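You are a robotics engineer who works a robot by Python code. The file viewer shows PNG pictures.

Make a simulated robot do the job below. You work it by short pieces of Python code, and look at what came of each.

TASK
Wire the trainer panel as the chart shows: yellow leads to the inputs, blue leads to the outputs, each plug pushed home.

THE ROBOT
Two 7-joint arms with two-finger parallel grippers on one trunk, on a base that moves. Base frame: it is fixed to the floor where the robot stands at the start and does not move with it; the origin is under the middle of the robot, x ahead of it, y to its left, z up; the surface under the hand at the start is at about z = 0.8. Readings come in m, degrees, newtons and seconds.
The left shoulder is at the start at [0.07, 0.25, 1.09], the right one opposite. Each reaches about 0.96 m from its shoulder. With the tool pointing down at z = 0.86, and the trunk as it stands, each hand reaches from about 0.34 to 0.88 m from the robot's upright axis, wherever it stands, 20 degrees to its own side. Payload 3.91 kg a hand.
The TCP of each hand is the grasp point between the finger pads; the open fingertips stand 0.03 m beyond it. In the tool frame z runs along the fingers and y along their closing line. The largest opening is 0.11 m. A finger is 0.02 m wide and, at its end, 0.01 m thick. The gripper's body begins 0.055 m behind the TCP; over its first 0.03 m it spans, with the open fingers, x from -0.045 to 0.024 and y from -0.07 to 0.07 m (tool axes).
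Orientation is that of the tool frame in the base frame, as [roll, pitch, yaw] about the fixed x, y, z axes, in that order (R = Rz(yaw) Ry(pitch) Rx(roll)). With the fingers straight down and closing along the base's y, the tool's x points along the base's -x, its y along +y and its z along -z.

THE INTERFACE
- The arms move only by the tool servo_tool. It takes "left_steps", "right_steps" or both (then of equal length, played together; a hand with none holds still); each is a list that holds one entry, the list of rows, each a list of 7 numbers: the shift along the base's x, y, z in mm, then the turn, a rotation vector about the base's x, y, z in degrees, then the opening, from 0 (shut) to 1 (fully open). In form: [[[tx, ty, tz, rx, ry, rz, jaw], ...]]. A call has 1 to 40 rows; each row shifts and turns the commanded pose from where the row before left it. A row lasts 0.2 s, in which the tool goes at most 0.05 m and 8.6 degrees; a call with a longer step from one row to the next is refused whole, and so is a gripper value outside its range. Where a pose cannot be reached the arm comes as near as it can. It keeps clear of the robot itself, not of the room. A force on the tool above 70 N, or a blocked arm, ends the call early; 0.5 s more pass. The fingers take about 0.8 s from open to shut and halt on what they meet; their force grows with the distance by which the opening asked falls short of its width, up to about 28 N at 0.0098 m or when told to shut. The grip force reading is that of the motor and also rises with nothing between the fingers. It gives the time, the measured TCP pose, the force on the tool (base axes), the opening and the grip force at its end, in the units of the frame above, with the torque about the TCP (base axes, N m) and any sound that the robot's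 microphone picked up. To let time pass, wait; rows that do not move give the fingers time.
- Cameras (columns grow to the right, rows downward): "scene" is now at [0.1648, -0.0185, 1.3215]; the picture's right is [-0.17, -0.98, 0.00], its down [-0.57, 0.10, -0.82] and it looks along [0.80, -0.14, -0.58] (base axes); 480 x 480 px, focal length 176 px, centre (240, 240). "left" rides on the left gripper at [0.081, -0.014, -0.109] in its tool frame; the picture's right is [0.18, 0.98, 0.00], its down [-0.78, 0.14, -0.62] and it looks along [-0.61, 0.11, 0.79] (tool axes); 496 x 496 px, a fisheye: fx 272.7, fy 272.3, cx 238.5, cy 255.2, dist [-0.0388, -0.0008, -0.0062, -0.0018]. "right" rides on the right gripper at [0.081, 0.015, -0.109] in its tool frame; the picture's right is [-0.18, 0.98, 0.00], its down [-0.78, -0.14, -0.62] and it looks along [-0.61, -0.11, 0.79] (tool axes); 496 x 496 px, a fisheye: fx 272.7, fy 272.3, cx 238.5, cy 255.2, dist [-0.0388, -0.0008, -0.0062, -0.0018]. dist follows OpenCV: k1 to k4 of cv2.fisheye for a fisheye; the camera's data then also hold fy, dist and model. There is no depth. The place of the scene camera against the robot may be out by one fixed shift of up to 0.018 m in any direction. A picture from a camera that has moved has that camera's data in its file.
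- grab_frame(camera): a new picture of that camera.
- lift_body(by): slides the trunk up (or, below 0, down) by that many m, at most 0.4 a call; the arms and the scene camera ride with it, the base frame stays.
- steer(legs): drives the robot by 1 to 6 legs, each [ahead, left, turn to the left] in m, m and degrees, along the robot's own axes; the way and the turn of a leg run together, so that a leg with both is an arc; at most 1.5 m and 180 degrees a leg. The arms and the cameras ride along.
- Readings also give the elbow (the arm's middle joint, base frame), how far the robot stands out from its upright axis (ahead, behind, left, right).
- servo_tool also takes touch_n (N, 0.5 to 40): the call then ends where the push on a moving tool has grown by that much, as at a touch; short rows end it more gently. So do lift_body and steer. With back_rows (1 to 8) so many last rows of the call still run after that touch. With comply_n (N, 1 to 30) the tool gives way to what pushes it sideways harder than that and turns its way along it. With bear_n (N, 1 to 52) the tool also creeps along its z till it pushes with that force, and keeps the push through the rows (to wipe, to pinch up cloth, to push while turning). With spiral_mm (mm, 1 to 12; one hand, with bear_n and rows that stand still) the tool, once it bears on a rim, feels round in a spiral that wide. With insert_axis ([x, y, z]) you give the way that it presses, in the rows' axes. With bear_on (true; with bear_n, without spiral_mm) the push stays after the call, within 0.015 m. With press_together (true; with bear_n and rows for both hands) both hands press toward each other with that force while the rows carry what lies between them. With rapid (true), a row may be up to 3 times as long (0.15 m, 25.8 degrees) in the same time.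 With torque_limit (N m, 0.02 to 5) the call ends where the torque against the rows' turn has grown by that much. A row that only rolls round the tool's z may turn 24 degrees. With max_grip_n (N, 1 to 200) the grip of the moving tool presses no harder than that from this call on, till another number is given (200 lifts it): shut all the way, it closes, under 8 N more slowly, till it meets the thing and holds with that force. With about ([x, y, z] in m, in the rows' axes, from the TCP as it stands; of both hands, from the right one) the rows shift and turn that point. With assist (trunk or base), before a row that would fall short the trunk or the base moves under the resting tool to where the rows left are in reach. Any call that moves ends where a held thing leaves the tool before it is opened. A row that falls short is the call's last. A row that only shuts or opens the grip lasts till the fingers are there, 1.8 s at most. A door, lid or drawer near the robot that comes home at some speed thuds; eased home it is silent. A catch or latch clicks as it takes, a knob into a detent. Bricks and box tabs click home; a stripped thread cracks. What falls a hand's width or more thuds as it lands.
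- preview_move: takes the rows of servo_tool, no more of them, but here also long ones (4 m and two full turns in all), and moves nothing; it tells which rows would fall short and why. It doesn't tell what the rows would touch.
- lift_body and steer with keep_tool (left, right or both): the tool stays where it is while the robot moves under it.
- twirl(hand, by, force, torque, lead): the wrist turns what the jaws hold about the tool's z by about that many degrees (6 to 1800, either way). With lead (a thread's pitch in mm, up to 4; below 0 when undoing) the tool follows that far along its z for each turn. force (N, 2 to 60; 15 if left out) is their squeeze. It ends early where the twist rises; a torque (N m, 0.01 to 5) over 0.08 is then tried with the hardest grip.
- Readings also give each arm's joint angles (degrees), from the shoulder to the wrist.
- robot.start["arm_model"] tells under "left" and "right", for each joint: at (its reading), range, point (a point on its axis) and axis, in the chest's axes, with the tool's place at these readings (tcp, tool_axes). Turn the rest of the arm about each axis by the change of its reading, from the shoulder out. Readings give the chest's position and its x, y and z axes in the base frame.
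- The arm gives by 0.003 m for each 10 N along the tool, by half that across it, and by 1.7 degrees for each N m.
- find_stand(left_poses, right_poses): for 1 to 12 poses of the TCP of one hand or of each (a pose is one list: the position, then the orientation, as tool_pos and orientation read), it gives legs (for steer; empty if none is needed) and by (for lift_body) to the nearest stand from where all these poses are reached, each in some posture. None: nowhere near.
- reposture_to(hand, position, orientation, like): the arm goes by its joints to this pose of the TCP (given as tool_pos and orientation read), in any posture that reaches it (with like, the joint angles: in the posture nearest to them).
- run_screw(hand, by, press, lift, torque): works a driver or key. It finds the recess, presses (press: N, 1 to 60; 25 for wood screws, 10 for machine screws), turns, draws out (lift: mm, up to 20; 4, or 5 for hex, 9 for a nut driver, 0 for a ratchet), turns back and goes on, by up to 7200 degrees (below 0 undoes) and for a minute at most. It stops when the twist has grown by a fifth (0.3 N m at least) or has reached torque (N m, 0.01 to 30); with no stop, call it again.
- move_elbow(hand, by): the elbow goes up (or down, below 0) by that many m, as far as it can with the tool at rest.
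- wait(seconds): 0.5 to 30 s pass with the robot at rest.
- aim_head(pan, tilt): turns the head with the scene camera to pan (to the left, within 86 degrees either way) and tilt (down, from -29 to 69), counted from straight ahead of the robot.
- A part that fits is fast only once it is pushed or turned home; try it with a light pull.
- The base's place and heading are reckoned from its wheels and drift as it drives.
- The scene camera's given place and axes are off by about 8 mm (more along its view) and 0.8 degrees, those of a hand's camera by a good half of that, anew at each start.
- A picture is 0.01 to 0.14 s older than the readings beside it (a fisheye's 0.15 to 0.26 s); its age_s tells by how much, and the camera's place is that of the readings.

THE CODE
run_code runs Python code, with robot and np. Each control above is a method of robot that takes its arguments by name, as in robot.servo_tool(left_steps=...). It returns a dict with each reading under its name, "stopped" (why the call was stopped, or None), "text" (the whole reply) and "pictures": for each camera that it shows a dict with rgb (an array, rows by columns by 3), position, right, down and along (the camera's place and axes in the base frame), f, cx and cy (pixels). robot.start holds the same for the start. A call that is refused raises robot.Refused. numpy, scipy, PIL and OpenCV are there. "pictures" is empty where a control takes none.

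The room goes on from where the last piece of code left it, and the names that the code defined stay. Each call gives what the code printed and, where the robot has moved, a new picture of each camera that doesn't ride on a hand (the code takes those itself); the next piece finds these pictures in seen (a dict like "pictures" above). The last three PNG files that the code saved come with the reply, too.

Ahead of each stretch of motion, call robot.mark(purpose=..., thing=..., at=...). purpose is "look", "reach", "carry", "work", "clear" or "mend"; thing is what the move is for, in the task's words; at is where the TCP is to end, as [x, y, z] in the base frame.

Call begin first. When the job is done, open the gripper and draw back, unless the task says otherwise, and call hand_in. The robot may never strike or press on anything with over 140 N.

Request:
begin()

```text
The code runs in /workdir/runs/start0.
clock: 0.0
left_tool_pos: [0.5956, 0.3603, 1.2794]
left_orientation: [-180.0, -0.1, 180.0]
left_ft_force: [0.0, -0.4, 0.1]
left_moment: [0.0, -0.01, 0.0]
left_gripper_width: 0.1099
left_finger_force: 0.1
left_joint angles: [135.2, 42.1, -106.0, 69.7, -63.6, 115.2, -151.1]
left_elbow: [0.2952, 0.5057, 1.3084]
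right_tool_pos: [0.4818, -0.1353, 1.2229]
right_orientation: [-180.0, -0.1, -179.9]
right_ft_force: [-0.3, -0.4, -0.1]
right_moment: [0.0, 0.0, 0.0]
right_gripper_width: 0.11
right_finger_force: 0.0
right_joint angles: [116.4, 33.1, -73.5, 98.6, -61.0, 115.2, -104.6]
right_elbow: [0.3781, -0.4528, 1.2481]
trunk travel left (down, up): [-0.525, 0.415]
robot x, y, heading: [-0.0007, 0.001, -0.3]
stands out: [0.652, 0.29, 0.583, 0.53]
chest position: [0.004, 0.0004, 1.09]
chest axes: [[1.0, 0.0, -0.0038], [0.0, 1.0, -0.0005], [0.0038, 0.0005, 1.0]]
head pan, tilt: [-9.9, 35.0]
at 0 s; pictures: scene
```

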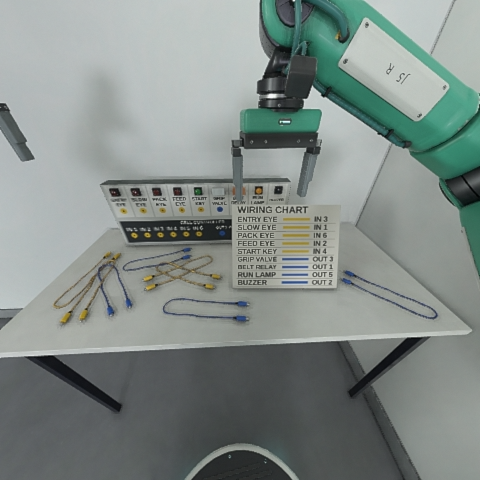

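```python
from PIL import Image
import cv2, json
print(robot.start.keys())
sc=robot.start['pictures']['scene']
print({k:v for k,v in sc.items() if k!='rgb'})
print(robot.start['arm_model'])
def save(rgb,name,box=None,s=1):
    im=Image.fromarray(np.asarray(rgb).astype(np.uint8))
    if box: im=im.crop(box)
    im=im.resize((int(im.width*s),int(im.height*s)),Image.LANCZOS)
    im.save(name)
save(sc['rgb'],'a.png',(0,150,480,380),3)
l=robot.grab_frame(camera='left'); r=robot.grab_frame(camera='right')
print(l.keys())
L=l['pictures']['left'];R=r['pictures']['right']
print({k:v for k,v in L.items() if k!='rgb'})
print({k:v for k,v in R.items() if k!='rgb'})
save(L['rgb'],'l.png',None,2);save(R['rgb'],'r.png',None,2)
```

```text
dict_keys(['stopped', 'text', 'clock', 'left_tool_pos', 'left_orientation', 'left_ft_force', 'left_moment', 'left_gripper_width', 'left_finger_force', 'left_joint angles', 'left_elbow', 'right_tool_pos', 'right_orientation', 'right_ft_force', 'right_moment', 'right_gripper_width', 'right_finger_force', 'right_joint angles', 'right_elbow', 'trunk travel left (down, up)', 'robot x, y, heading', 'stands out', 'chest position', 'chest axes', 'head pan, tilt', 'pictures', 'arm_model'])
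{'position': array([ 0.1648, -0.0185,  1.3215]), 'right': array([-0.1725, -0.985 ,  0.0012]), 'down': array([-0.5681,  0.0985, -0.817 ]), 'along': array([ 0.8046, -0.1416, -0.5766]), 'f': 175.8, 'cx': 240.0, 'cy': 240.0, 'age_s': 0.033}
{'left': {'at': [135.18, 42.08, -105.99, 69.74, -63.59, 115.25, -151.07], 'range': [[-66.0, 170.0], [-23.0, 147.0], [-147.0, 147.0], [2.0, 144.0], [-164.0, 164.0], [-115.0, 115.0], [-172.0, 172.0]], 'point': [[0.0658, 0.1738, 0.0007], [0.0658, 0.2494, 0.0007], [0.1284, 0.3298, 0.0642], [0.2872, 0.5031, 0.2175], [0.3859, 0.4688, 0.2767], [0.5844, 0.3588, 0.3853], [0.5848, 0.3588, 0.3303]], 'axis': [[0.0, -1.0, -0.0005], [-0.712, -0.0004, 0.7022], [-0.5211, -0.6699, -0.5288], [0.5548, 0.2049, -0.8063], [-0.7889, 0.4374, -0.4317], [0.4834, 0.8754, 0.0035], [-0.0067, -0.0003, 1.0]], 'slides': [False, False, False, False, False, False, False], 'tcp': [0.5857, 0.3588, 0.1953], 'tool_axes': [[-1.0, -0.0004, -0.0067], [-0.0004, 1.0, 0.0003], [0.0067, 0.0003, -1.0]]}, 'right': {'at': [116.39, 33.08, -73.52, 98.59, -61.02, 115.15, -104.58], 'range': [[-66.0, 170.0], [-23.0, 147.0], [-147.0, 147.0], [2.0, 144.0], [-164.0, 164.0], [-115.0, 115.0], [-172.0, 172.0]], 'point': [[0.0658, -0.175, 0.0005], [0.0658, -0.2506, 0.0004], [0.1557, -0.3161, 0.0454], [0.3723, -0.453, 0.1602], [0.4148, -0.3577, 0.2196], [0.4715, -0.1373, 0.327], [0.4718, -0.1373, 0.272]], 'axis': [[0.0, -1.0, -0.0005], [0.4478, 0.0005, -0.8941], [0.7492, -0.5461, 0.3749], [-0.5679, -0.2381, 0.7879], [0.2252, 0.8758, 0.427], [-0.9677, 0.252, -0.0064], [0.0067, 0.0005, -1.0]], 'slides': [False, False, False, False, False, False, False], 'tcp': [0.4727, -0.1372, 0.137], 'tool_axes': [[-1.0, 0.0002, -0.0067], [0.0002, 1.0, 0.0005], [0.0067, 0.0005, -1.0]]}}
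dict_keys(['stopped', 'text', 'taken', 'pictures'])
{'position': array([0.5141, 0.3461, 1.3884]), 'right': array([-1.787e-01,  9.839e-01,  5.000e-04]), 'down': array([0.7755, 0.1405, 0.6155]), 'along': array([ 0.6055,  0.1104, -0.7882]), 'f': 272.7, 'cx': 238.5, 'cy': 255.2, 'fy': 272.3, 'dist': array([-0.0388, -0.0008, -0.0062, -0.0018]), 'model': 'fisheye', 'age_s': 0.199}
{'position': array([ 0.4013, -0.1221,  1.3316]), 'right': array([ 1.781e-01,  9.841e-01, -6.000e-04]), 'down': array([ 0.7756, -0.14  ,  0.6155]), 'along': array([ 0.6057, -0.1101, -0.7881]), 'f': 272.7, 'cx': 238.5, 'cy': 255.2, 'fy': 272.3, 'dist': array([-0.0388, -0.0008, -0.0062, -0.0018]), 'model': 'fisheye', 'age_s': 0.225}
at 0 s; pictures: a.png, l.png, r.png
```

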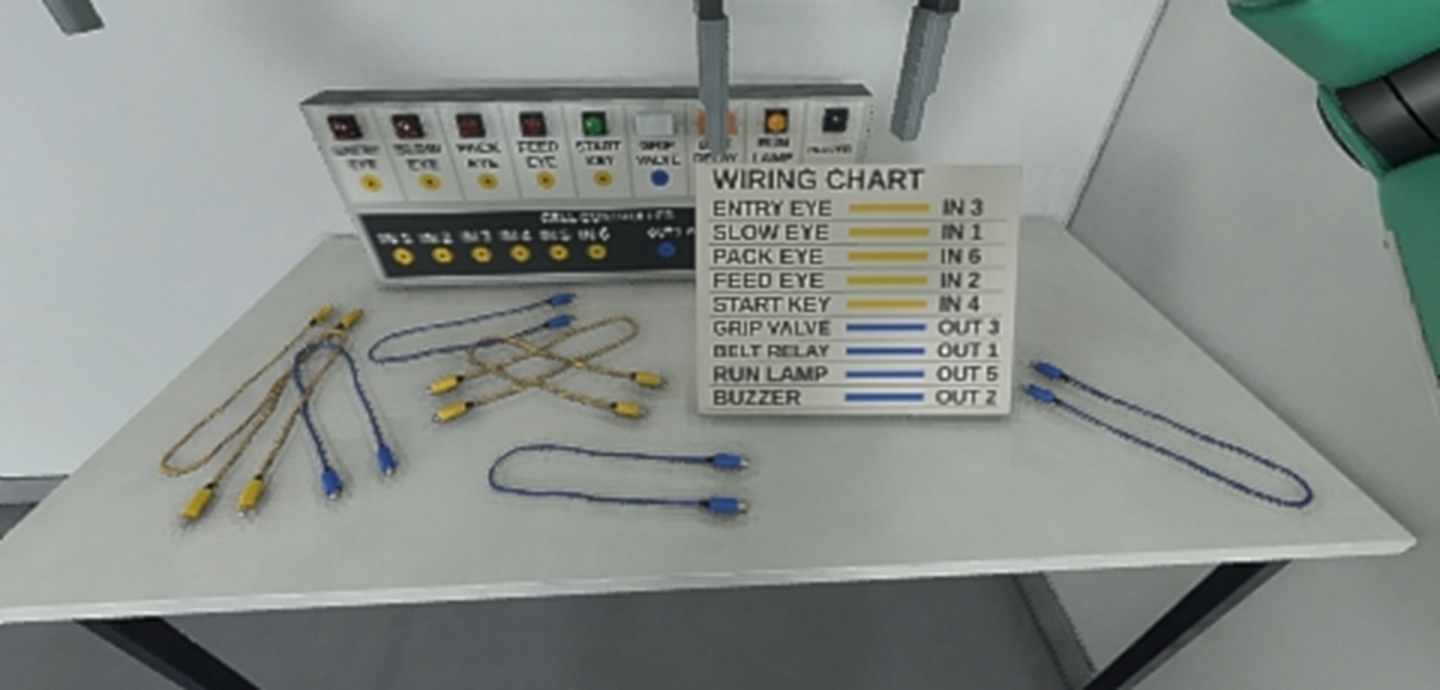

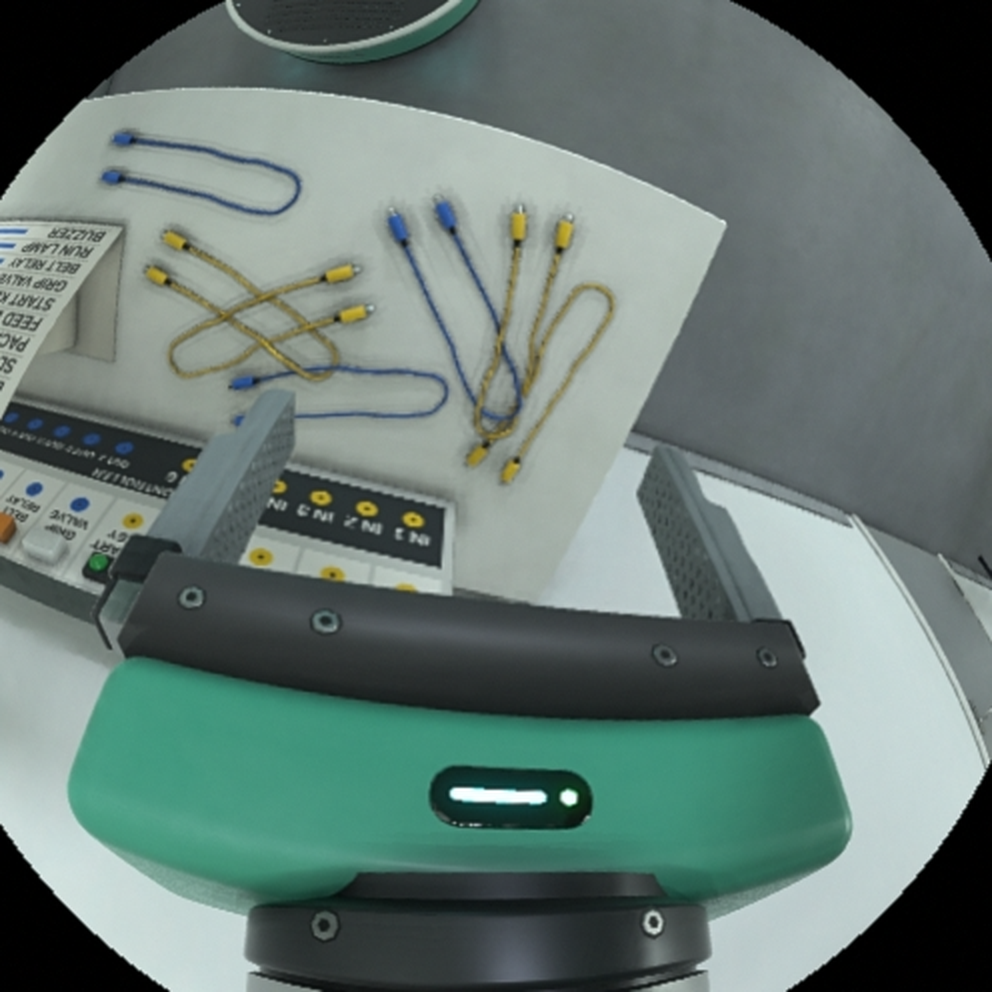

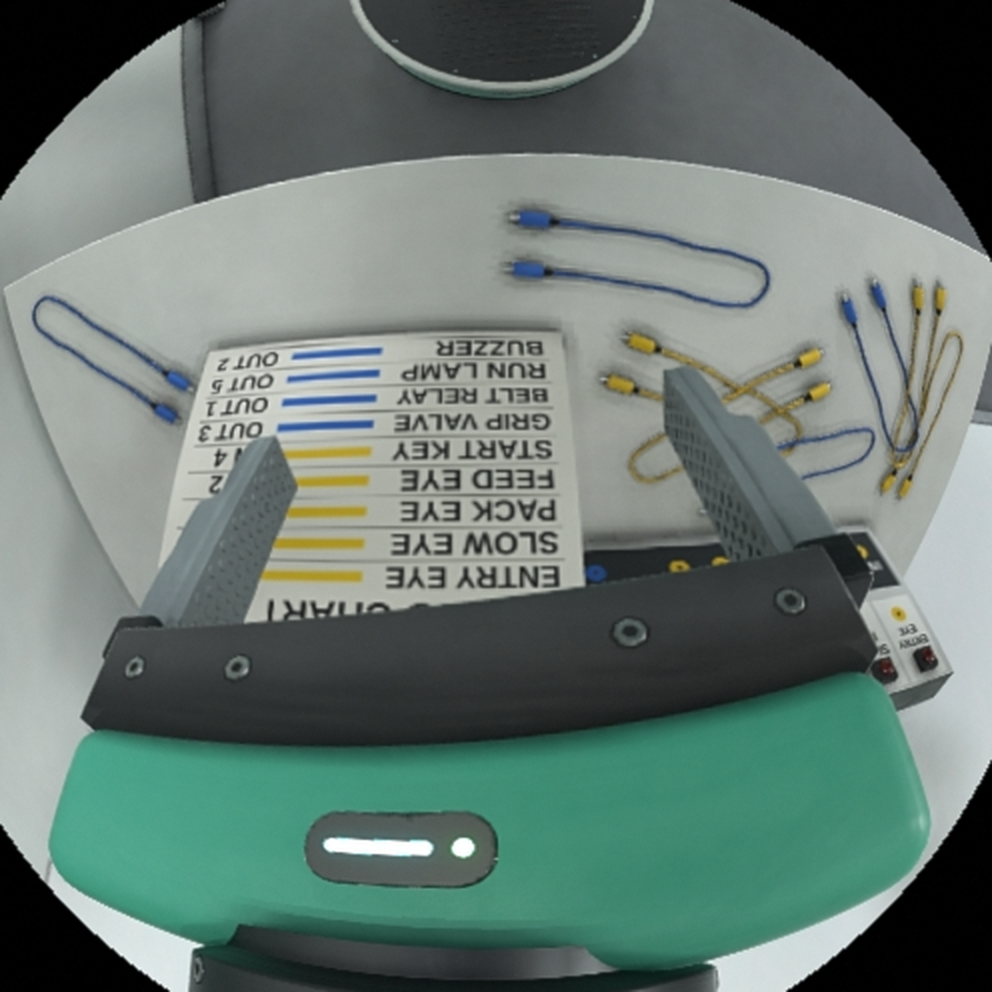

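```python
from scipy.spatial.transform import Rotation as Rot
from scipy.optimize import least_squares
from PIL import ImageDraw
np.set_printoptions(precision=4,suppress=True,linewidth=160)
def camR(c): return np.array([c['right'],c['down'],c['along']],float)  # rows
def ray(c,u,v):
    if c.get('model')=='fisheye':
        x=(u-c['cx'])/c['f'];y=(v-c['cy'])/c['fy'];td=np.hypot(x,y);k=c['dist'];t=td
        for _ in range(20):
            f=t*(1+k[0]*t**2+k[1]*t**4+k[2]*t**6+k[3]*t**8)-td
            df=1+3*k[0]*t**2+5*k[1]*t**4+7*k[2]*t**6+9*k[3]*t**8
            t-=f/df
        d=np.array([np.sin(t)*x/max(td,1e-9),np.sin(t)*y/max(td,1e-9),np.cos(t)])
    else:
        d=np.array([(u-c['cx'])/c['f'],(v-c['cy'])/c['f'],1.]);d/=np.linalg.norm(d)
    d=camR(c).T@d
    return d/np.linalg.norm(d)
def proj(c,P):
    P=np.asarray(P,float);q=(P-c['position'])@camR(c).T
    if c.get('model')=='fisheye':
        r=np.hypot(q[...,0],q[...,1]);t=np.arctan2(r,q[...,2]);k=c['dist']
        td=t*(1+k[0]*t**2+k[1]*t**4+k[2]*t**6+k[3]*t**8)
        r=np.maximum(r,1e-9)
        return np.stack([c['cx']+c['f']*td*q[...,0]/r,c['cy']+c['fy']*td*q[...,1]/r],-1)
    return np.stack([c['cx']+c['f']*q[...,0]/q[...,2],c['cy']+c['f']*q[...,1]/q[...,2]],-1)
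def onz(c,u,v,z):
    d=ray(c,u,v);return c['position']+d*(z-c['position'][2])/d[2]
def tri(obs):
    A=np.zeros((3,3));b=np.zeros(3)
    for c,u,v in obs:
        d=ray(c,u,v);M=np.eye(3)-np.outer(d,d);A+=M;b+=M@c['position']
    P=np.linalg.solve(A,b)
    return P,[np.round(proj(c,P)-np.array([u,v]),1) for c,u,v in obs]
def zoom(c,name,box,s,step=10):
    im=Image.fromarray(np.asarray(c['rgb']).astype(np.uint8)).crop(box)
    im=im.resize((int(im.width*s),int(im.height*s)),Image.BICUBIC);d=ImageDraw.Draw(im)
    for u in range((box[0]//step+1)*step,box[2],step):
        x=(u+.5-box[0])*s;d.line([(x,0),(x,6)],fill=(255,0,0));d.text((x-8,7),str(u),fill=(255,0,0))
    for v in range((box[1]//step+1)*step,box[3],step):
        y=(v+.5-box[1])*s;d.line([(0,y),(6,y)],fill=(255,0,0));d.text((8,y-5),str(v),fill=(255,0,0))
    im.save(name)
def ortho(c,name,x0,x1,y0,y1,z,ppm=1500,grid=0.05):
    # top view: x up, y left
    xs=np.arange(x1,x0,-1/ppm);ys=np.arange(y1,y0,-1/ppm)
    X,Y=np.meshgrid(xs,ys,indexing='ij');P=np.stack([X,Y,np.full_like(X,z)],-1)
    uv=proj(c,P).astype(np.float32)
    o=cv2.remap(np.asarray(c['rgb']).astype(np.uint8),uv[...,0],uv[...,1],cv2.INTER_CUBIC)
    im=Image.fromarray(o);d=ImageDraw.Draw(im)
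    for x in np.arange(np.ceil(x0/grid)*grid,x1,grid):
        r=(x1-x)*ppm;d.line([(0,r),(8,r)],fill=(255,0,0));d.text((10,r-5),'%.2f'%x,fill=(255,0,0))
        for y in np.arange(np.ceil(y0/grid)*grid,y1,grid):
            cc=(y1-y)*ppm;d.line([(cc-2,r),(cc+2,r)],fill=(255,0,0));d.line([(cc,r-2),(cc,r+2)],fill=(255,0,0))
    for y in np.arange(np.ceil(y0/grid)*grid,y1,grid):
        cc=(y1-y)*ppm;d.line([(cc,0),(cc,8)],fill=(255,0,0));d.text((cc-10,10),'%.2f'%y,fill=(255,0,0))
    if name: im.save(name)
    return o
S0,L0,R0=sc,L,R
ortho(S0,'a.png',0.3,1.1,-0.8,0.7,0.805,1000)
ortho(L0,'l.png',0.3,1.1,-0.8,0.7,0.805,1000)
ortho(R0,'r.png',0.3,1.1,-0.8,0.7,0.805,1000)
```

```text
at 0 s; pictures: a.png, l.png, r.png
```

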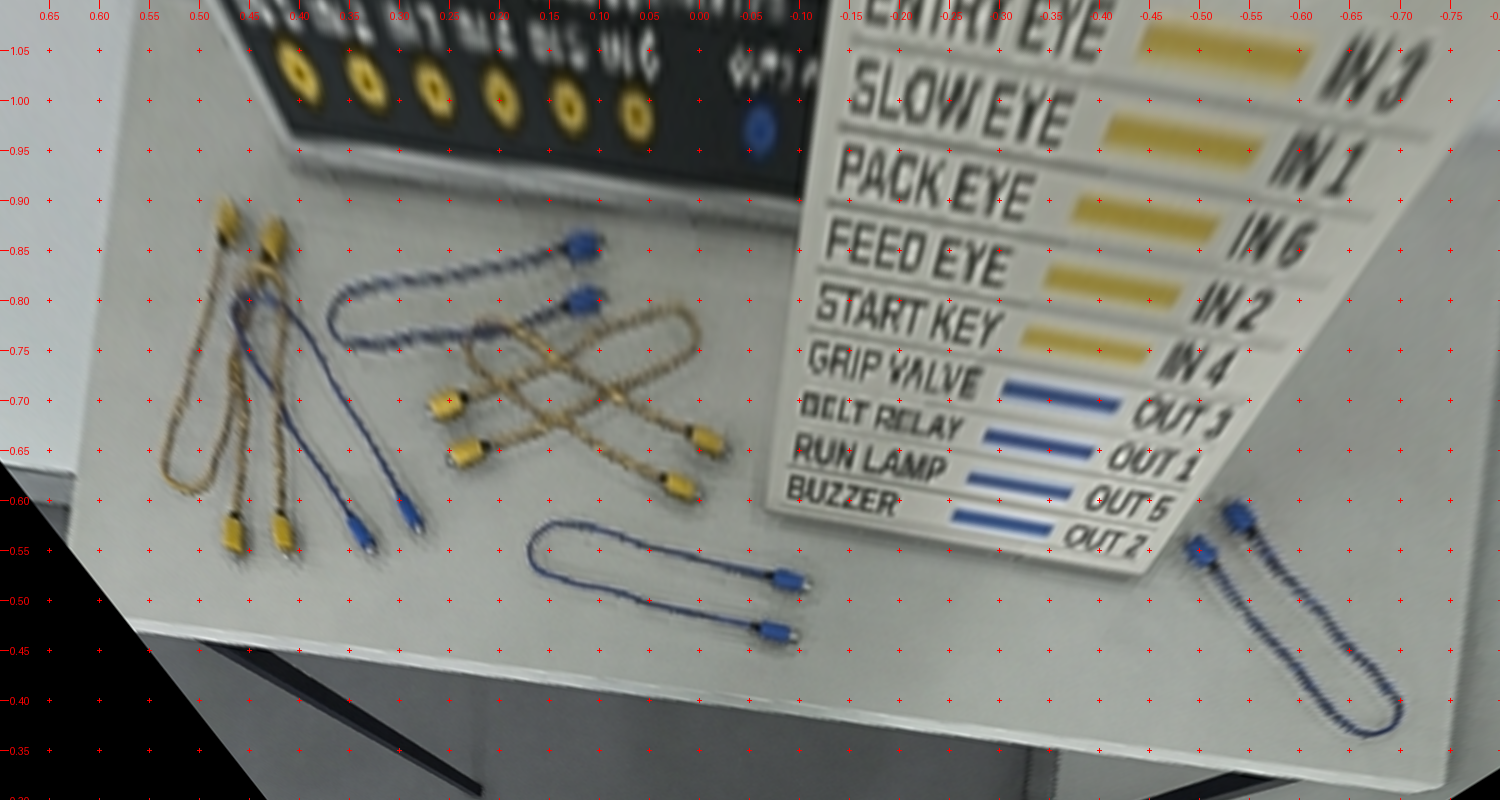

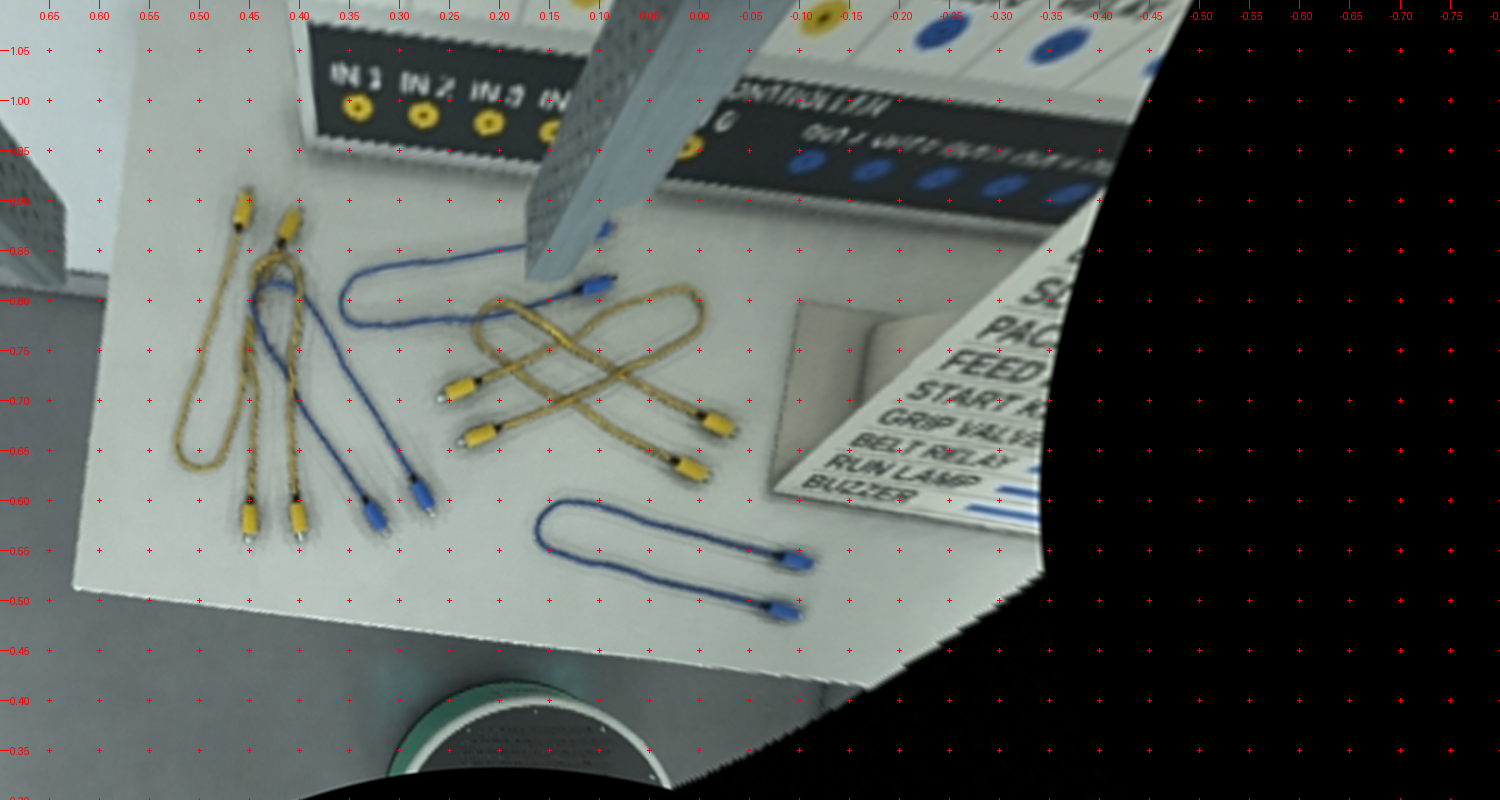

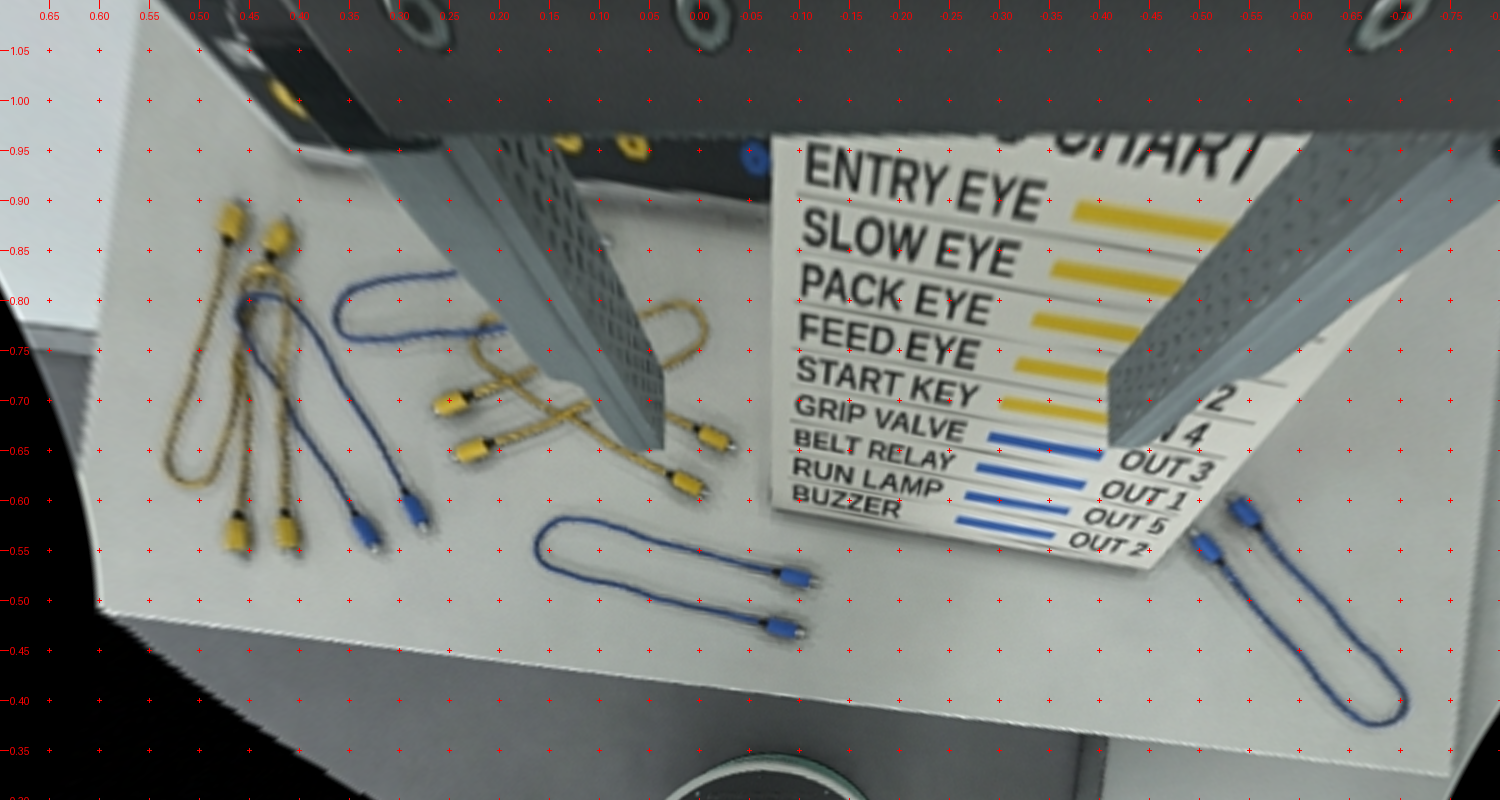

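```python
zoom(S0,'a.png',(90,170,350,300),6)
zoom(L0,'l.png',(0,90,250,330),5)
zoom(R0,'r.png',(250,230,496,380),5)
```

```text
at 0 s; pictures: a.png, l.png, r.png
```

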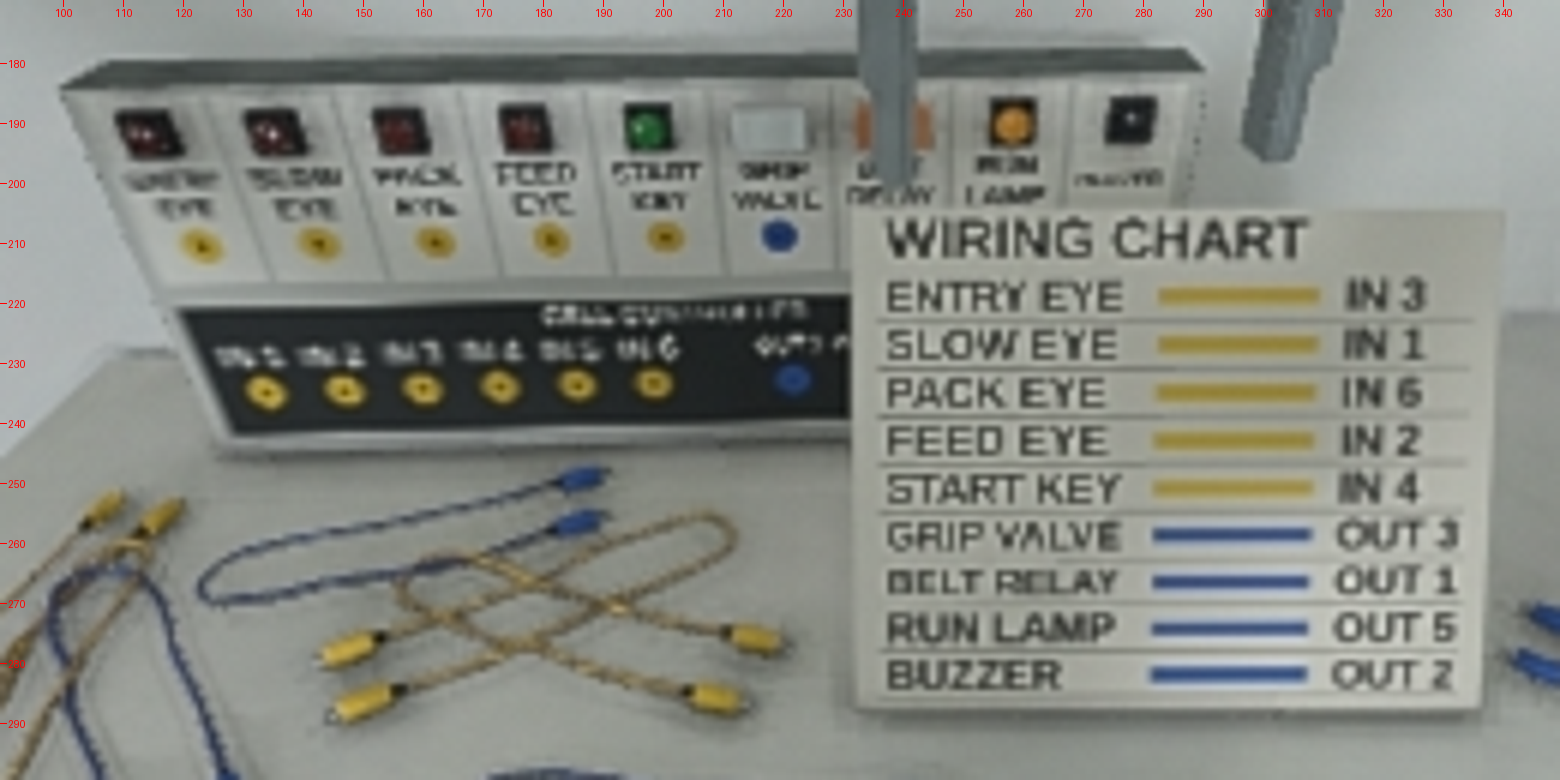

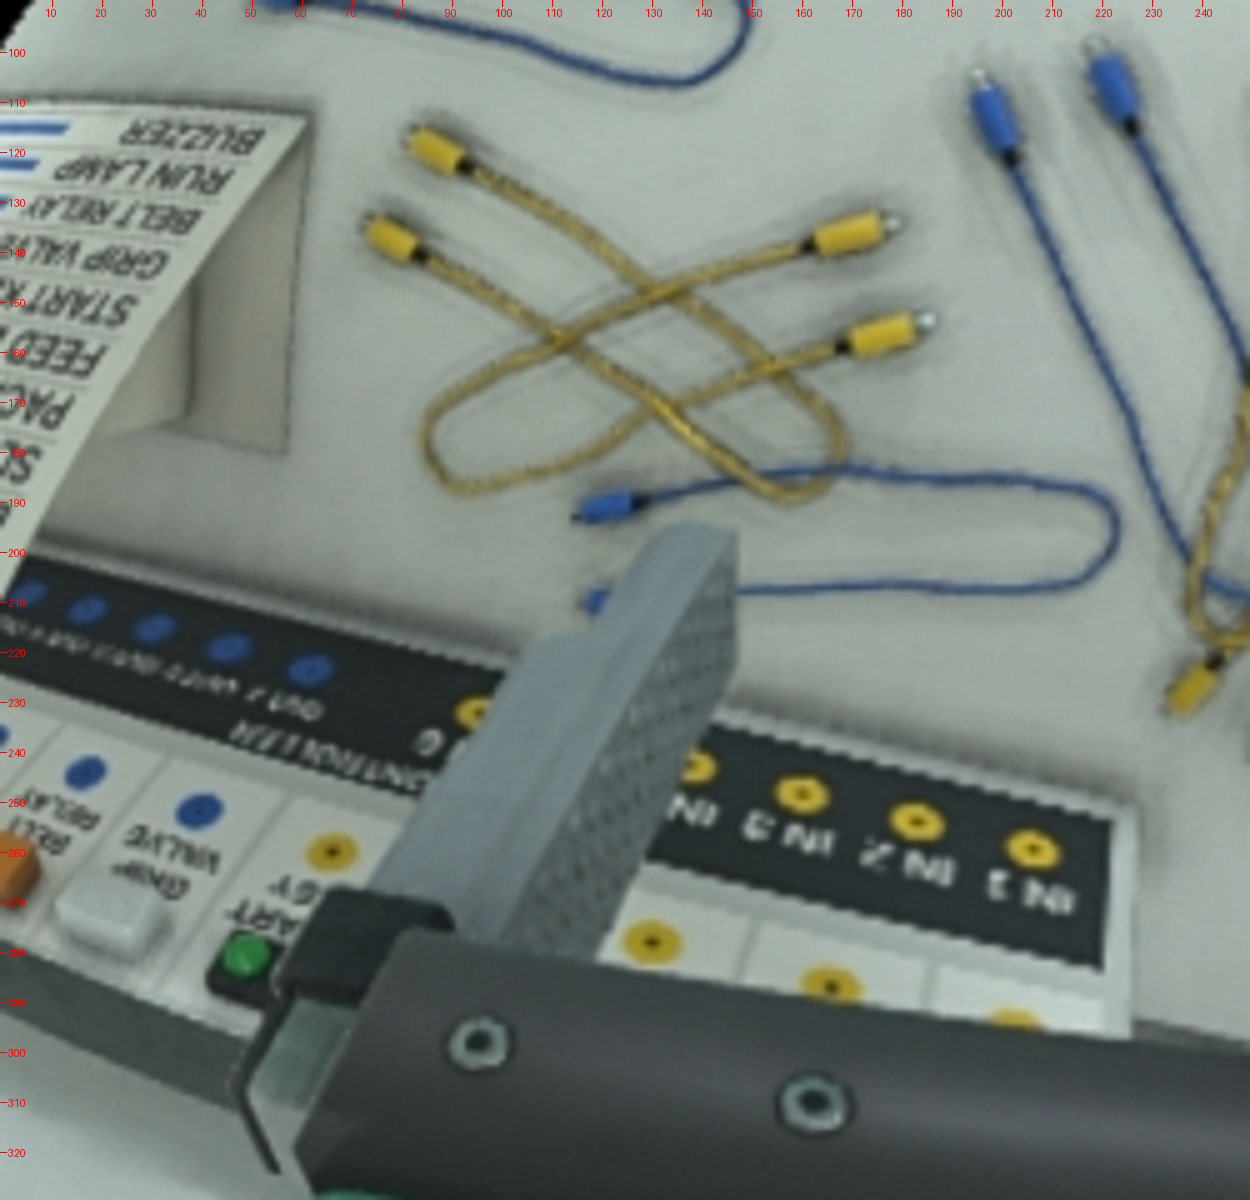

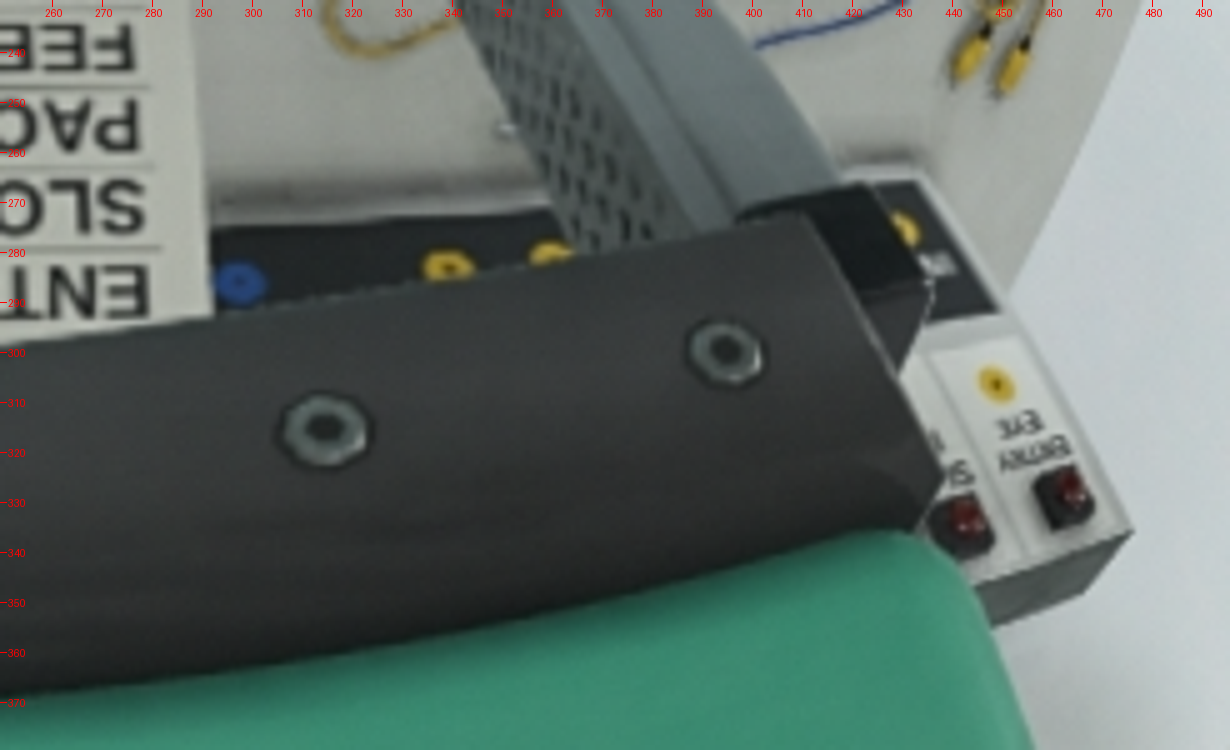

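```python
pts={
'IN1':[(S0,133.8,234.8),(L0,206,259.2)],
'IN2':[(S0,146.8,234.5),(L0,183,253.8)],
'IN3':[(S0,159.8,234.2),(L0,160,248.2)],
'IN6':[(S0,198.5,233.2),(L0,95,232),(R0,339.2,283.2)],
'OUT1':[(S0,221.5,232.7),(L0,61.5,223.2),(R0,297.5,286)],
'ENTRY':[(S0,123,210.5),(R0,448.7,306.2)],
'SLOW':[(S0,142.5,210),(L0,165.5,287)],
'PACK':[(S0,162,209.7),(L0,130,278)],
'START':[(S0,200.3,209),(L0,66,260)],
'GRIP':[(S0,219.3,208.7),(L0,39.5,251.7)],
'ptl':[(S0,99.5,184.3),(R0,476,335.7)],
'ptlb':[(S0,107.5,179.7),(R0,466,348.2)],
'pbl':[(S0,126,244),(L0,226.5,251),(R0,433,263)],
'chbl':[(S0,232.3,287.5),(L0,61,113),(R0,279.5,165.5)],
'chbr':[(S0,336,287.3),(R0,104,175)],
'y1':[(S0,215.5,275.8),(L0,77.5,137),(R0,309,191.5)],
'y2':[(S0,208.5,285.8),(L0,86.5,119),(R0,321.5,171.5)],
'y3':[(S0,147.5,277.8),(L0,175.5,156),(R0,409.5,196)],
'y4':[(S0,150,286.5),(L0,169,136),(R0,404.5,178.5)],
}
for k,v in pts.items():
    print(k,*tri(v))
```

```text
IN1 [0.9309 0.3473 0.8703] [array([ 1.1, -1.3]), array([ 2.3, -2.2])]
IN2 [0.9258 0.2896 0.8687] [array([ 1. , -1.3]), array([ 2.2, -2.1])]
IN3 [0.9202 0.231  0.8672] [array([ 0.9, -1.2]), array([ 2., -2.])]
IN6 [0.9035 0.0504 0.8601] [array([ 1. , -0.6]), array([ 1.7, -2.2]), array([0.9, 1.4])]
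OUT1 [ 0.8924 -0.0593  0.8575] [array([ 0.9, -0.5]), array([ 1.4, -1.9]), array([1. , 1.4])]
ENTRY [0.9532 0.3673 0.9779] [array([0.3, 0.3]), array([0.4, 0.4])]
SLOW [0.9193 0.2705 0.9953] [array([ 0.7, -1.1]), array([ 1.9, -2. ])]
PACK [0.9136 0.1911 0.9923] [array([ 0.5, -1. ]), array([ 1.6, -1.7])]
START [0.899  0.0288 0.9886] [array([ 0.4, -0.8]), array([ 1.1, -1.3])]
GRIP [ 0.8922 -0.054   0.9861] [array([ 0.3, -0.7]), array([ 0.9, -1.1])]
ptl [0.9629 0.4185 1.0952] [array([-0.1, -0.1]), array([-0.1, -0.1])]
ptlb [1.0188 0.4101 1.0964] [array([0. , 0.1]), array([0.1, 0.1])]
pbl [0.9383 0.3981 0.8154] [array([ 2.1, -0.9]), array([ 2.5, -2.1]), array([0.9, 0.5])]
chbl [ 0.6023 -0.0709  0.7967] [array([ 1.2, -1. ]), array([ 2.2, -3.2]), array([0.8, 2.6])]
chbr [ 0.5327 -0.4524  0.7962] [array([ 0.7, -0.1]), array([ 1., -0.])]
y1 [ 0.6677 -0.0131  0.8025] [array([ 1.3, -1.1]), array([ 2.4, -3.1]), array([0.8, 2.1])]
y2 [0.6211 0.0158 0.8051] [array([ 1.4, -1.6]), array([ 2.8, -3.3]), array([0.4, 1.6])]
y3 [0.6986 0.2471 0.8106] [array([ 1.8, -1.9]), array([ 3.6, -3.7]), array([-0. ,  1.1])]
y4 [0.653  0.2276 0.8082] [array([ 2. , -1.8]), array([ 3.7, -4.1]), array([0.2, 1.7])]
at 0 s; pictures: none, as the robot has not moved
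```

```python
def planen(c,p,q):
    n=np.cross(ray(c,*p),ray(c,*q));return n/np.linalg.norm(n)
def hit(c,u,v,n,p0):
    d=ray(c,u,v);return c['position']+d*(n@(p0-c['position']))/(n@d)
n=planen(L0,(61,113),(0,209))
print('chart TL',hit(S0,231.3,204,n,L0['position']),'BL',hit(S0,232.3,287.5,n,L0['position']))
print('base corners',onz(L0,57,180.5,0.805),onz(L0,62,112,0.805),onz(L0,37.5,172,0.805),onz(L0,38,146,0.805))
AM=robot.start['arm_model']
def chestT(r):
    T=np.eye(4);T[:3,:3]=np.array(r['chest axes']).T;T[:3,3]=r['chest position'];return T
def fk(hand,q,C,allp=False):
    m=AM[hand];R_=np.eye(3);t=np.zeros(3);ps=[]
    for i in range(7):
        a=np.array(m['axis'][i]);a=a/np.linalg.norm(a);p=np.array(m['point'][i])
        ps.append(R_@p+t)
        Ri=Rot.from_rotvec(a*np.radians(q[i]-m['at'][i])).as_matrix()
        t=t+R_@(p-Ri@p);R_=R_@Ri
    P=R_@np.array(m['tcp'])+t;Rt=R_@np.array(m['tool_axes']).T
    P=C[:3,:3]@P+C[:3,3];Rt=C[:3,:3]@Rt
    if allp: return P,Rt,np.array([C[:3,:3]@p+C[:3,3] for p in ps])
    return P,Rt
st=robot.start
for h in('left','right'):
    print(fk(h,st[h+'_joint angles'],chestT(st),True))
print(st['text'])
zoom(L0,'l.png',(0,95,90,215),9)
zoom(S0,'a.png',(220,0,340,210),5)
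```

```text
chart TL [ 0.7523 -0.0899  1.0628] BL [ 0.5988 -0.0658  0.7961]
base corners [ 0.7981 -0.0983  0.805 ] [ 0.6067 -0.069   0.805 ] [ 0.7737 -0.1715  0.805 ] [ 0.6958 -0.1596  0.805 ]
(array([0.5906, 0.3596, 1.2831]), array([[-1.    , -0.0009,  0.0041],
       [-0.0009,  1.    , -0.001 ],
       [-0.0041, -0.001 , -1.    ]]), array([[0.0698, 0.1742, 1.0904],
       [0.0698, 0.2498, 1.0903],
       [0.1326, 0.3303, 1.1535],
       [0.2919, 0.5037, 1.3062],
       [0.3908, 0.4696, 1.3651],
       [0.5898, 0.3599, 1.4731],
       [0.5901, 0.3598, 1.4181]]))
(array([ 0.477 , -0.137 ,  1.2254]), array([[-1.    , -0.0002,  0.0028],
       [-0.0003,  1.    , -0.0004],
       [-0.0028, -0.0004, -1.    ]]), array([[ 0.0698, -0.1746,  1.0903],
       [ 0.0698, -0.2502,  1.0903],
       [ 0.1598, -0.3157,  1.135 ],
       [ 0.3768, -0.4526,  1.249 ],
       [ 0.4195, -0.3573,  1.3083],
       [ 0.4766, -0.1369,  1.4154],
       [ 0.4767, -0.137 ,  1.3604]]))
clock: 0.0
left_tool_pos: [0.5956, 0.3603, 1.2794]
left_orientation: [-180.0, -0.1, 180.0]
left_ft_force: [0.0, -0.4, 0.1]
left_moment: [0.0, -0.01, 0.0]
left_gripper_width: 0.1099
left_finger_force: 0.1
left_joint angles: [135.2, 42.1, -106.0, 69.7, -63.6, 115.2, -151.1]
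left_elbow: [0.2952, 0.5057, 1.3084]
right_tool_pos: [0.4818, -0.1353, 1.2229]
right_orientation: [-180.0, -0.1, -179.9]
right_ft_force: [-0.3, -0.4, -0.1]
right_moment: [0.0, 0.0, 0.0]
right_gripper_width: 0.11
right_finger_force: 0.0
right_joint angles: [116.4, 33.1, -73.5, 98.6, -61.0, 115.2, -104.6]
right_elbow: [0.3781, -0.4528, 1.2481]
trunk travel left (down, up): [-0.525, 0.415]
robot x, y, heading: [-0.0007, 0.001, -0.3]
stands out: [0.652, 0.29, 0.583, 0.53]
chest position: [0.004, 0.0004, 1.09]
chest axes: [[1.0, 0.0, -0.0038], [0.0, 1.0, -0.0005], [0.0038, 0.0005, 1.0]]
head pan, tilt: [-9.9, 35.0]
at 0 s; pictures: l.png, a.png
```

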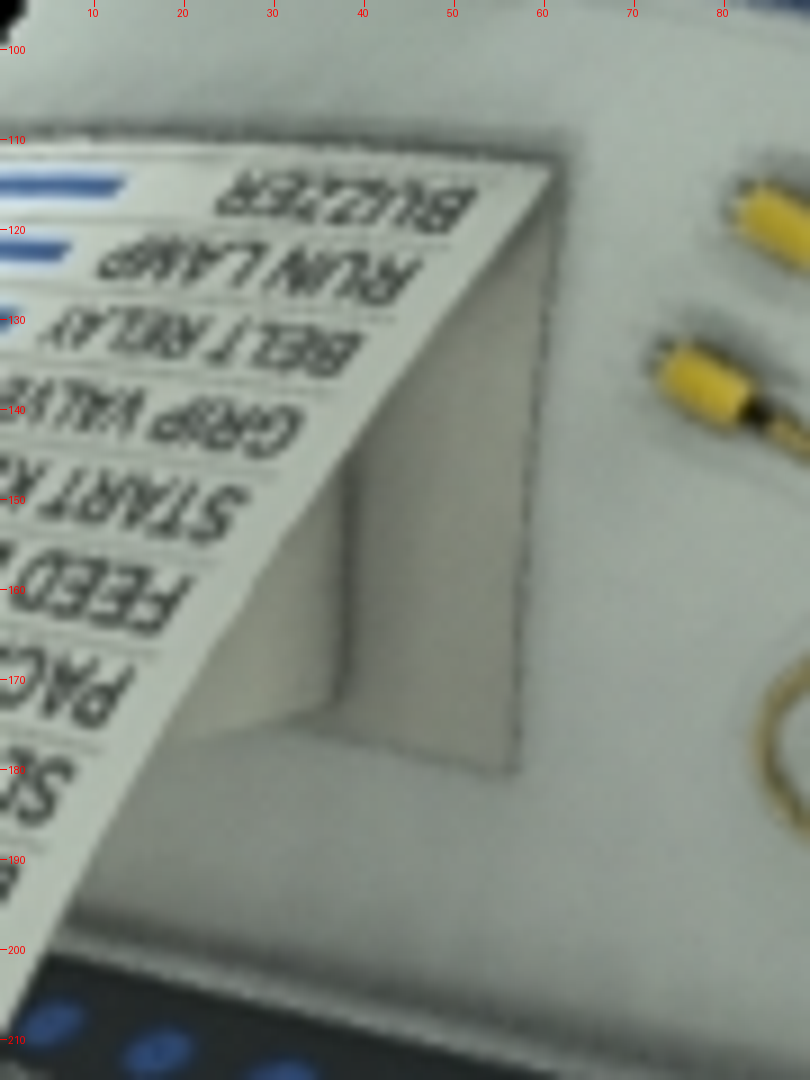

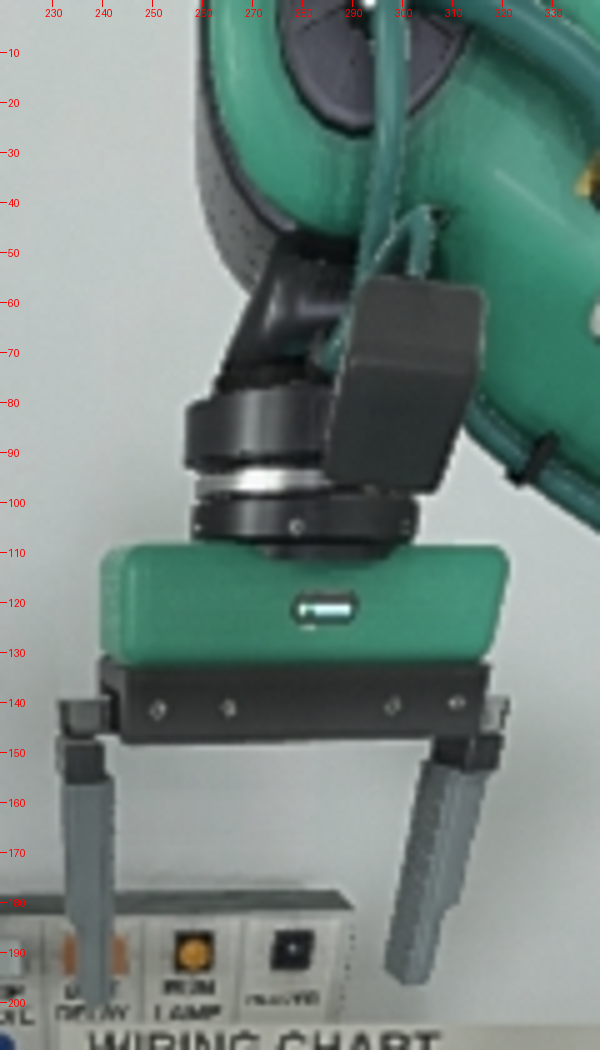

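```python
print('wall',onz(S0,347,351,0),onz(S0,405,465,0),onz(R0,97,20,0),onz(R0,105,95,0))
print('table',onz(S0,471,331,0.8),onz(S0,356,222,0.8),onz(S0,108,228,0.8),onz(L0,363,111,0.8))
state=dict(robot.start)
def upd(r):
    for k,v in r.items():
        if k not in('pictures',): state[k]=v
    return r
def pose(h,s=None):
    s=s or state
    return np.array(s[h+'_tool_pos'],float),Rot.from_euler('xyz',s[h+'_orientation'],degrees=True).as_matrix()
def Rz(a): return Rot.from_euler('z',a,degrees=True).as_matrix()
def Ry(a): return Rot.from_euler('y',a,degrees=True).as_matrix()
def Rx(a): return Rot.from_euler('x',a,degrees=True).as_matrix()
RD=np.diag([-1.,1,-1])
def toolR(yaw,tilt,roll=0): return Rz(yaw)@Rx(roll)@Ry(-tilt)@RD   # tilt>0: fingers point forward along yaw
def eul(R_): return Rot.from_matrix(R_).as_euler('xyz',degrees=True)
JAW={'left':1.0,'right':1.0}
def path(h,wps,vmax=0.04,wmax=7.0,blend=0.04,start=None,ease=2.0):
    """wps: list of (pos,R,jaw). Returns list of absolute (pos,R,jaw) rows, corners rounded"""
    p0,R0_=start if start else pose(h)
    P=[np.array(p0)];Rs=[R0_];J=[JAW[h]]
    for w in wps:
        P.append(np.array(w[0],float));Rs.append(Rs[-1] if w[1] is None else w[1]);J.append(J[-1] if len(w)<3 or w[2] is None else w[2])
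    dp=[];dq=[];dj=[]
    for i in range(len(P)-1):
        rv=Rot.from_matrix(Rs[i+1]@Rs[i].T).as_rotvec()
        T=max(np.linalg.norm(P[i+1]-P[i])/vmax,np.degrees(np.linalg.norm(rv))/wmax,abs(J[i+1]-J[i])/0.25,0.05)
        n=max(2,int(np.ceil(T*20)))
        for k in range(n):
            f=k/n;dp.append(P[i]+(P[i+1]-P[i])*f);dq.append((Rot.from_rotvec(rv*f)*Rot.from_matrix(Rs[i])).as_quat());dj.append(J[i]+(J[i+1]-J[i])*f)
    dp.append(P[-1]);dq.append(Rot.from_matrix(Rs[-1]).as_quat());dj.append(J[-1])
    dq=np.array(dq)
    for i in range(1,len(dq)):
        if dq[i]@dq[i-1]<0:dq[i]*=-1
    X=np.hstack([np.array(dp),dq,np.array(dj)[:,None]])
    w=max(1,int(ease*20));X=np.vstack([np.repeat(X[:1],w,0),X,np.repeat(X[-1:],w,0)])
    ker=np.ones(w)/w;X=np.stack([np.convolve(X[:,k],ker,'valid') for k in range(8)],1)
    n=int(np.ceil((len(X)-1)/20));idx=np.linspace(0,len(X)-1,n+1)[1:]
    out=[]
    for i in idx:
        a=int(np.floor(i));b=min(a+1,len(X)-1);x=X[a]+(X[b]-X[a])*(i-a)
        out.append((x[:3],Rot.from_quat(x[3:7]).as_matrix(),float(np.clip(x[7],0,1))))
    return out
def rows_of(h,ab,start=None):
    p,R_=start if start else pose(h);rows=[]
    for q,Q,j in ab:
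        rows.append([*map(float,(q-p)*1000),*map(float,np.degrees(Rot.from_matrix(Q@R_.T).as_rotvec())),float(j)]);p,R_=q,Q
    return rows
def brief(r,hs=('left','right')):
    print('t',r.get('clock'),'stopped:',r['stopped'])
    for h in hs:
        print(h,r[h+'_tool_pos'],r[h+'_orientation'],'F',r[h+'_ft_force'],'M',r[h+'_moment'],'w',r[h+'_gripper_width'],r[h+'_finger_force'],'q',r[h+'_joint angles'],'el',r[h+'_elbow'])
    known=('clock','left_','right_','trunk travel','robot x','stands out','chest ','head pan')
    ex=[l for l in r['text'].split('\n') if not l.startswith(known)]
    if ex: print('  >>',' | '.join(ex))
def preview(h,ab,start=None):
    r=robot.preview_move(**{h+'_steps':[rows_of(h,ab,start)]});print(r['text']);return r
def run(h,ab,**kw):
    rows=rows_of(h,ab)
    for i in range(0,len(rows),40):
        r=upd(robot.servo_tool(**{h+'_steps':[rows[i:i+40]]},**kw));JAW[h]=rows[i:i+40][-1][6]
        if r['stopped']: break
    brief(r,(h,));return r
PICS=[]
def snap(cam):
    c=robot.grab_frame(camera=cam)['pictures'][cam];c=dict(c);c['cam']=cam;c['id']=len(PICS)
    if cam!='scene': c['tool']=pose(cam);c['w']=state[cam+'_gripper_width']
    PICS.append(c);return c
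for c,nm in((S0,'scene'),(L0,'left'),(R0,'right')):
    c['cam']=nm;c['id']=len(PICS);PICS.append(c)
    if nm!='scene': c['tool']=pose(nm);c['w']=0.11
ab=path('right',[((0.68,-0.47,1.19),toolR(0,10),1.0)])
print(len(ab));preview('right',ab)
```

```text
wall [ 0.5775 -0.8403  0.    ] [ 0.096  -0.7848 -0.    ] [-0.1881 -0.7427  0.    ] [ 0.2905 -0.7897  0.    ]
table [ 0.3131 -0.7422  0.8   ] [ 0.9584 -0.8679  0.8   ] [1.1373 0.5725 0.8   ] [0.5118 0.6299 0.8   ]
12
every row is in reach
at 0 s; pictures: scene
```

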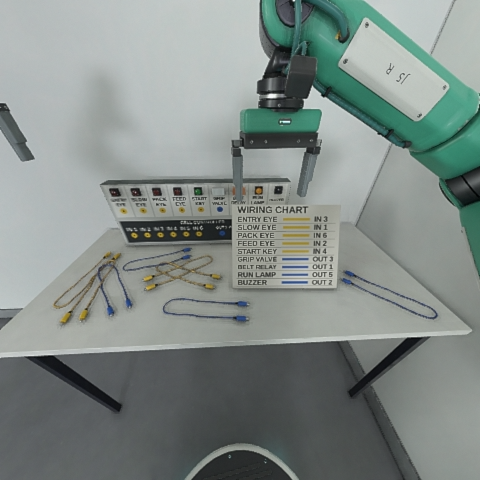

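```python
robot.mark(purpose='look',thing='fifth yellow lead and outputs behind the chart',at=[0.68,-0.47,1.19])
r=run('right',ab)
R1=snap('right');S1=snap('scene')
save(R1['rgb'],'r.png',None,2)
ortho(R1,'a.png',0.3,1.1,-0.9,0.1,0.805,1200)
```

```text
t 3.5 stopped: None
right [0.6815, -0.4701, 1.1921] [-179.9, 9.9, 179.8] F [0.7, -1.2, 0.2] M [0.0, 0.05, 0.01] w 0.11 0.1 q [123.6, 48.4, -102.6, 62.4, -78.7, 101.8, -166.3] el [0.3071, -0.5373, 1.2416]
  >> right joints allow a turn about the tool's z of: [340.0, 0.0]
at 4 s; pictures: scene, r.png, a.png
```

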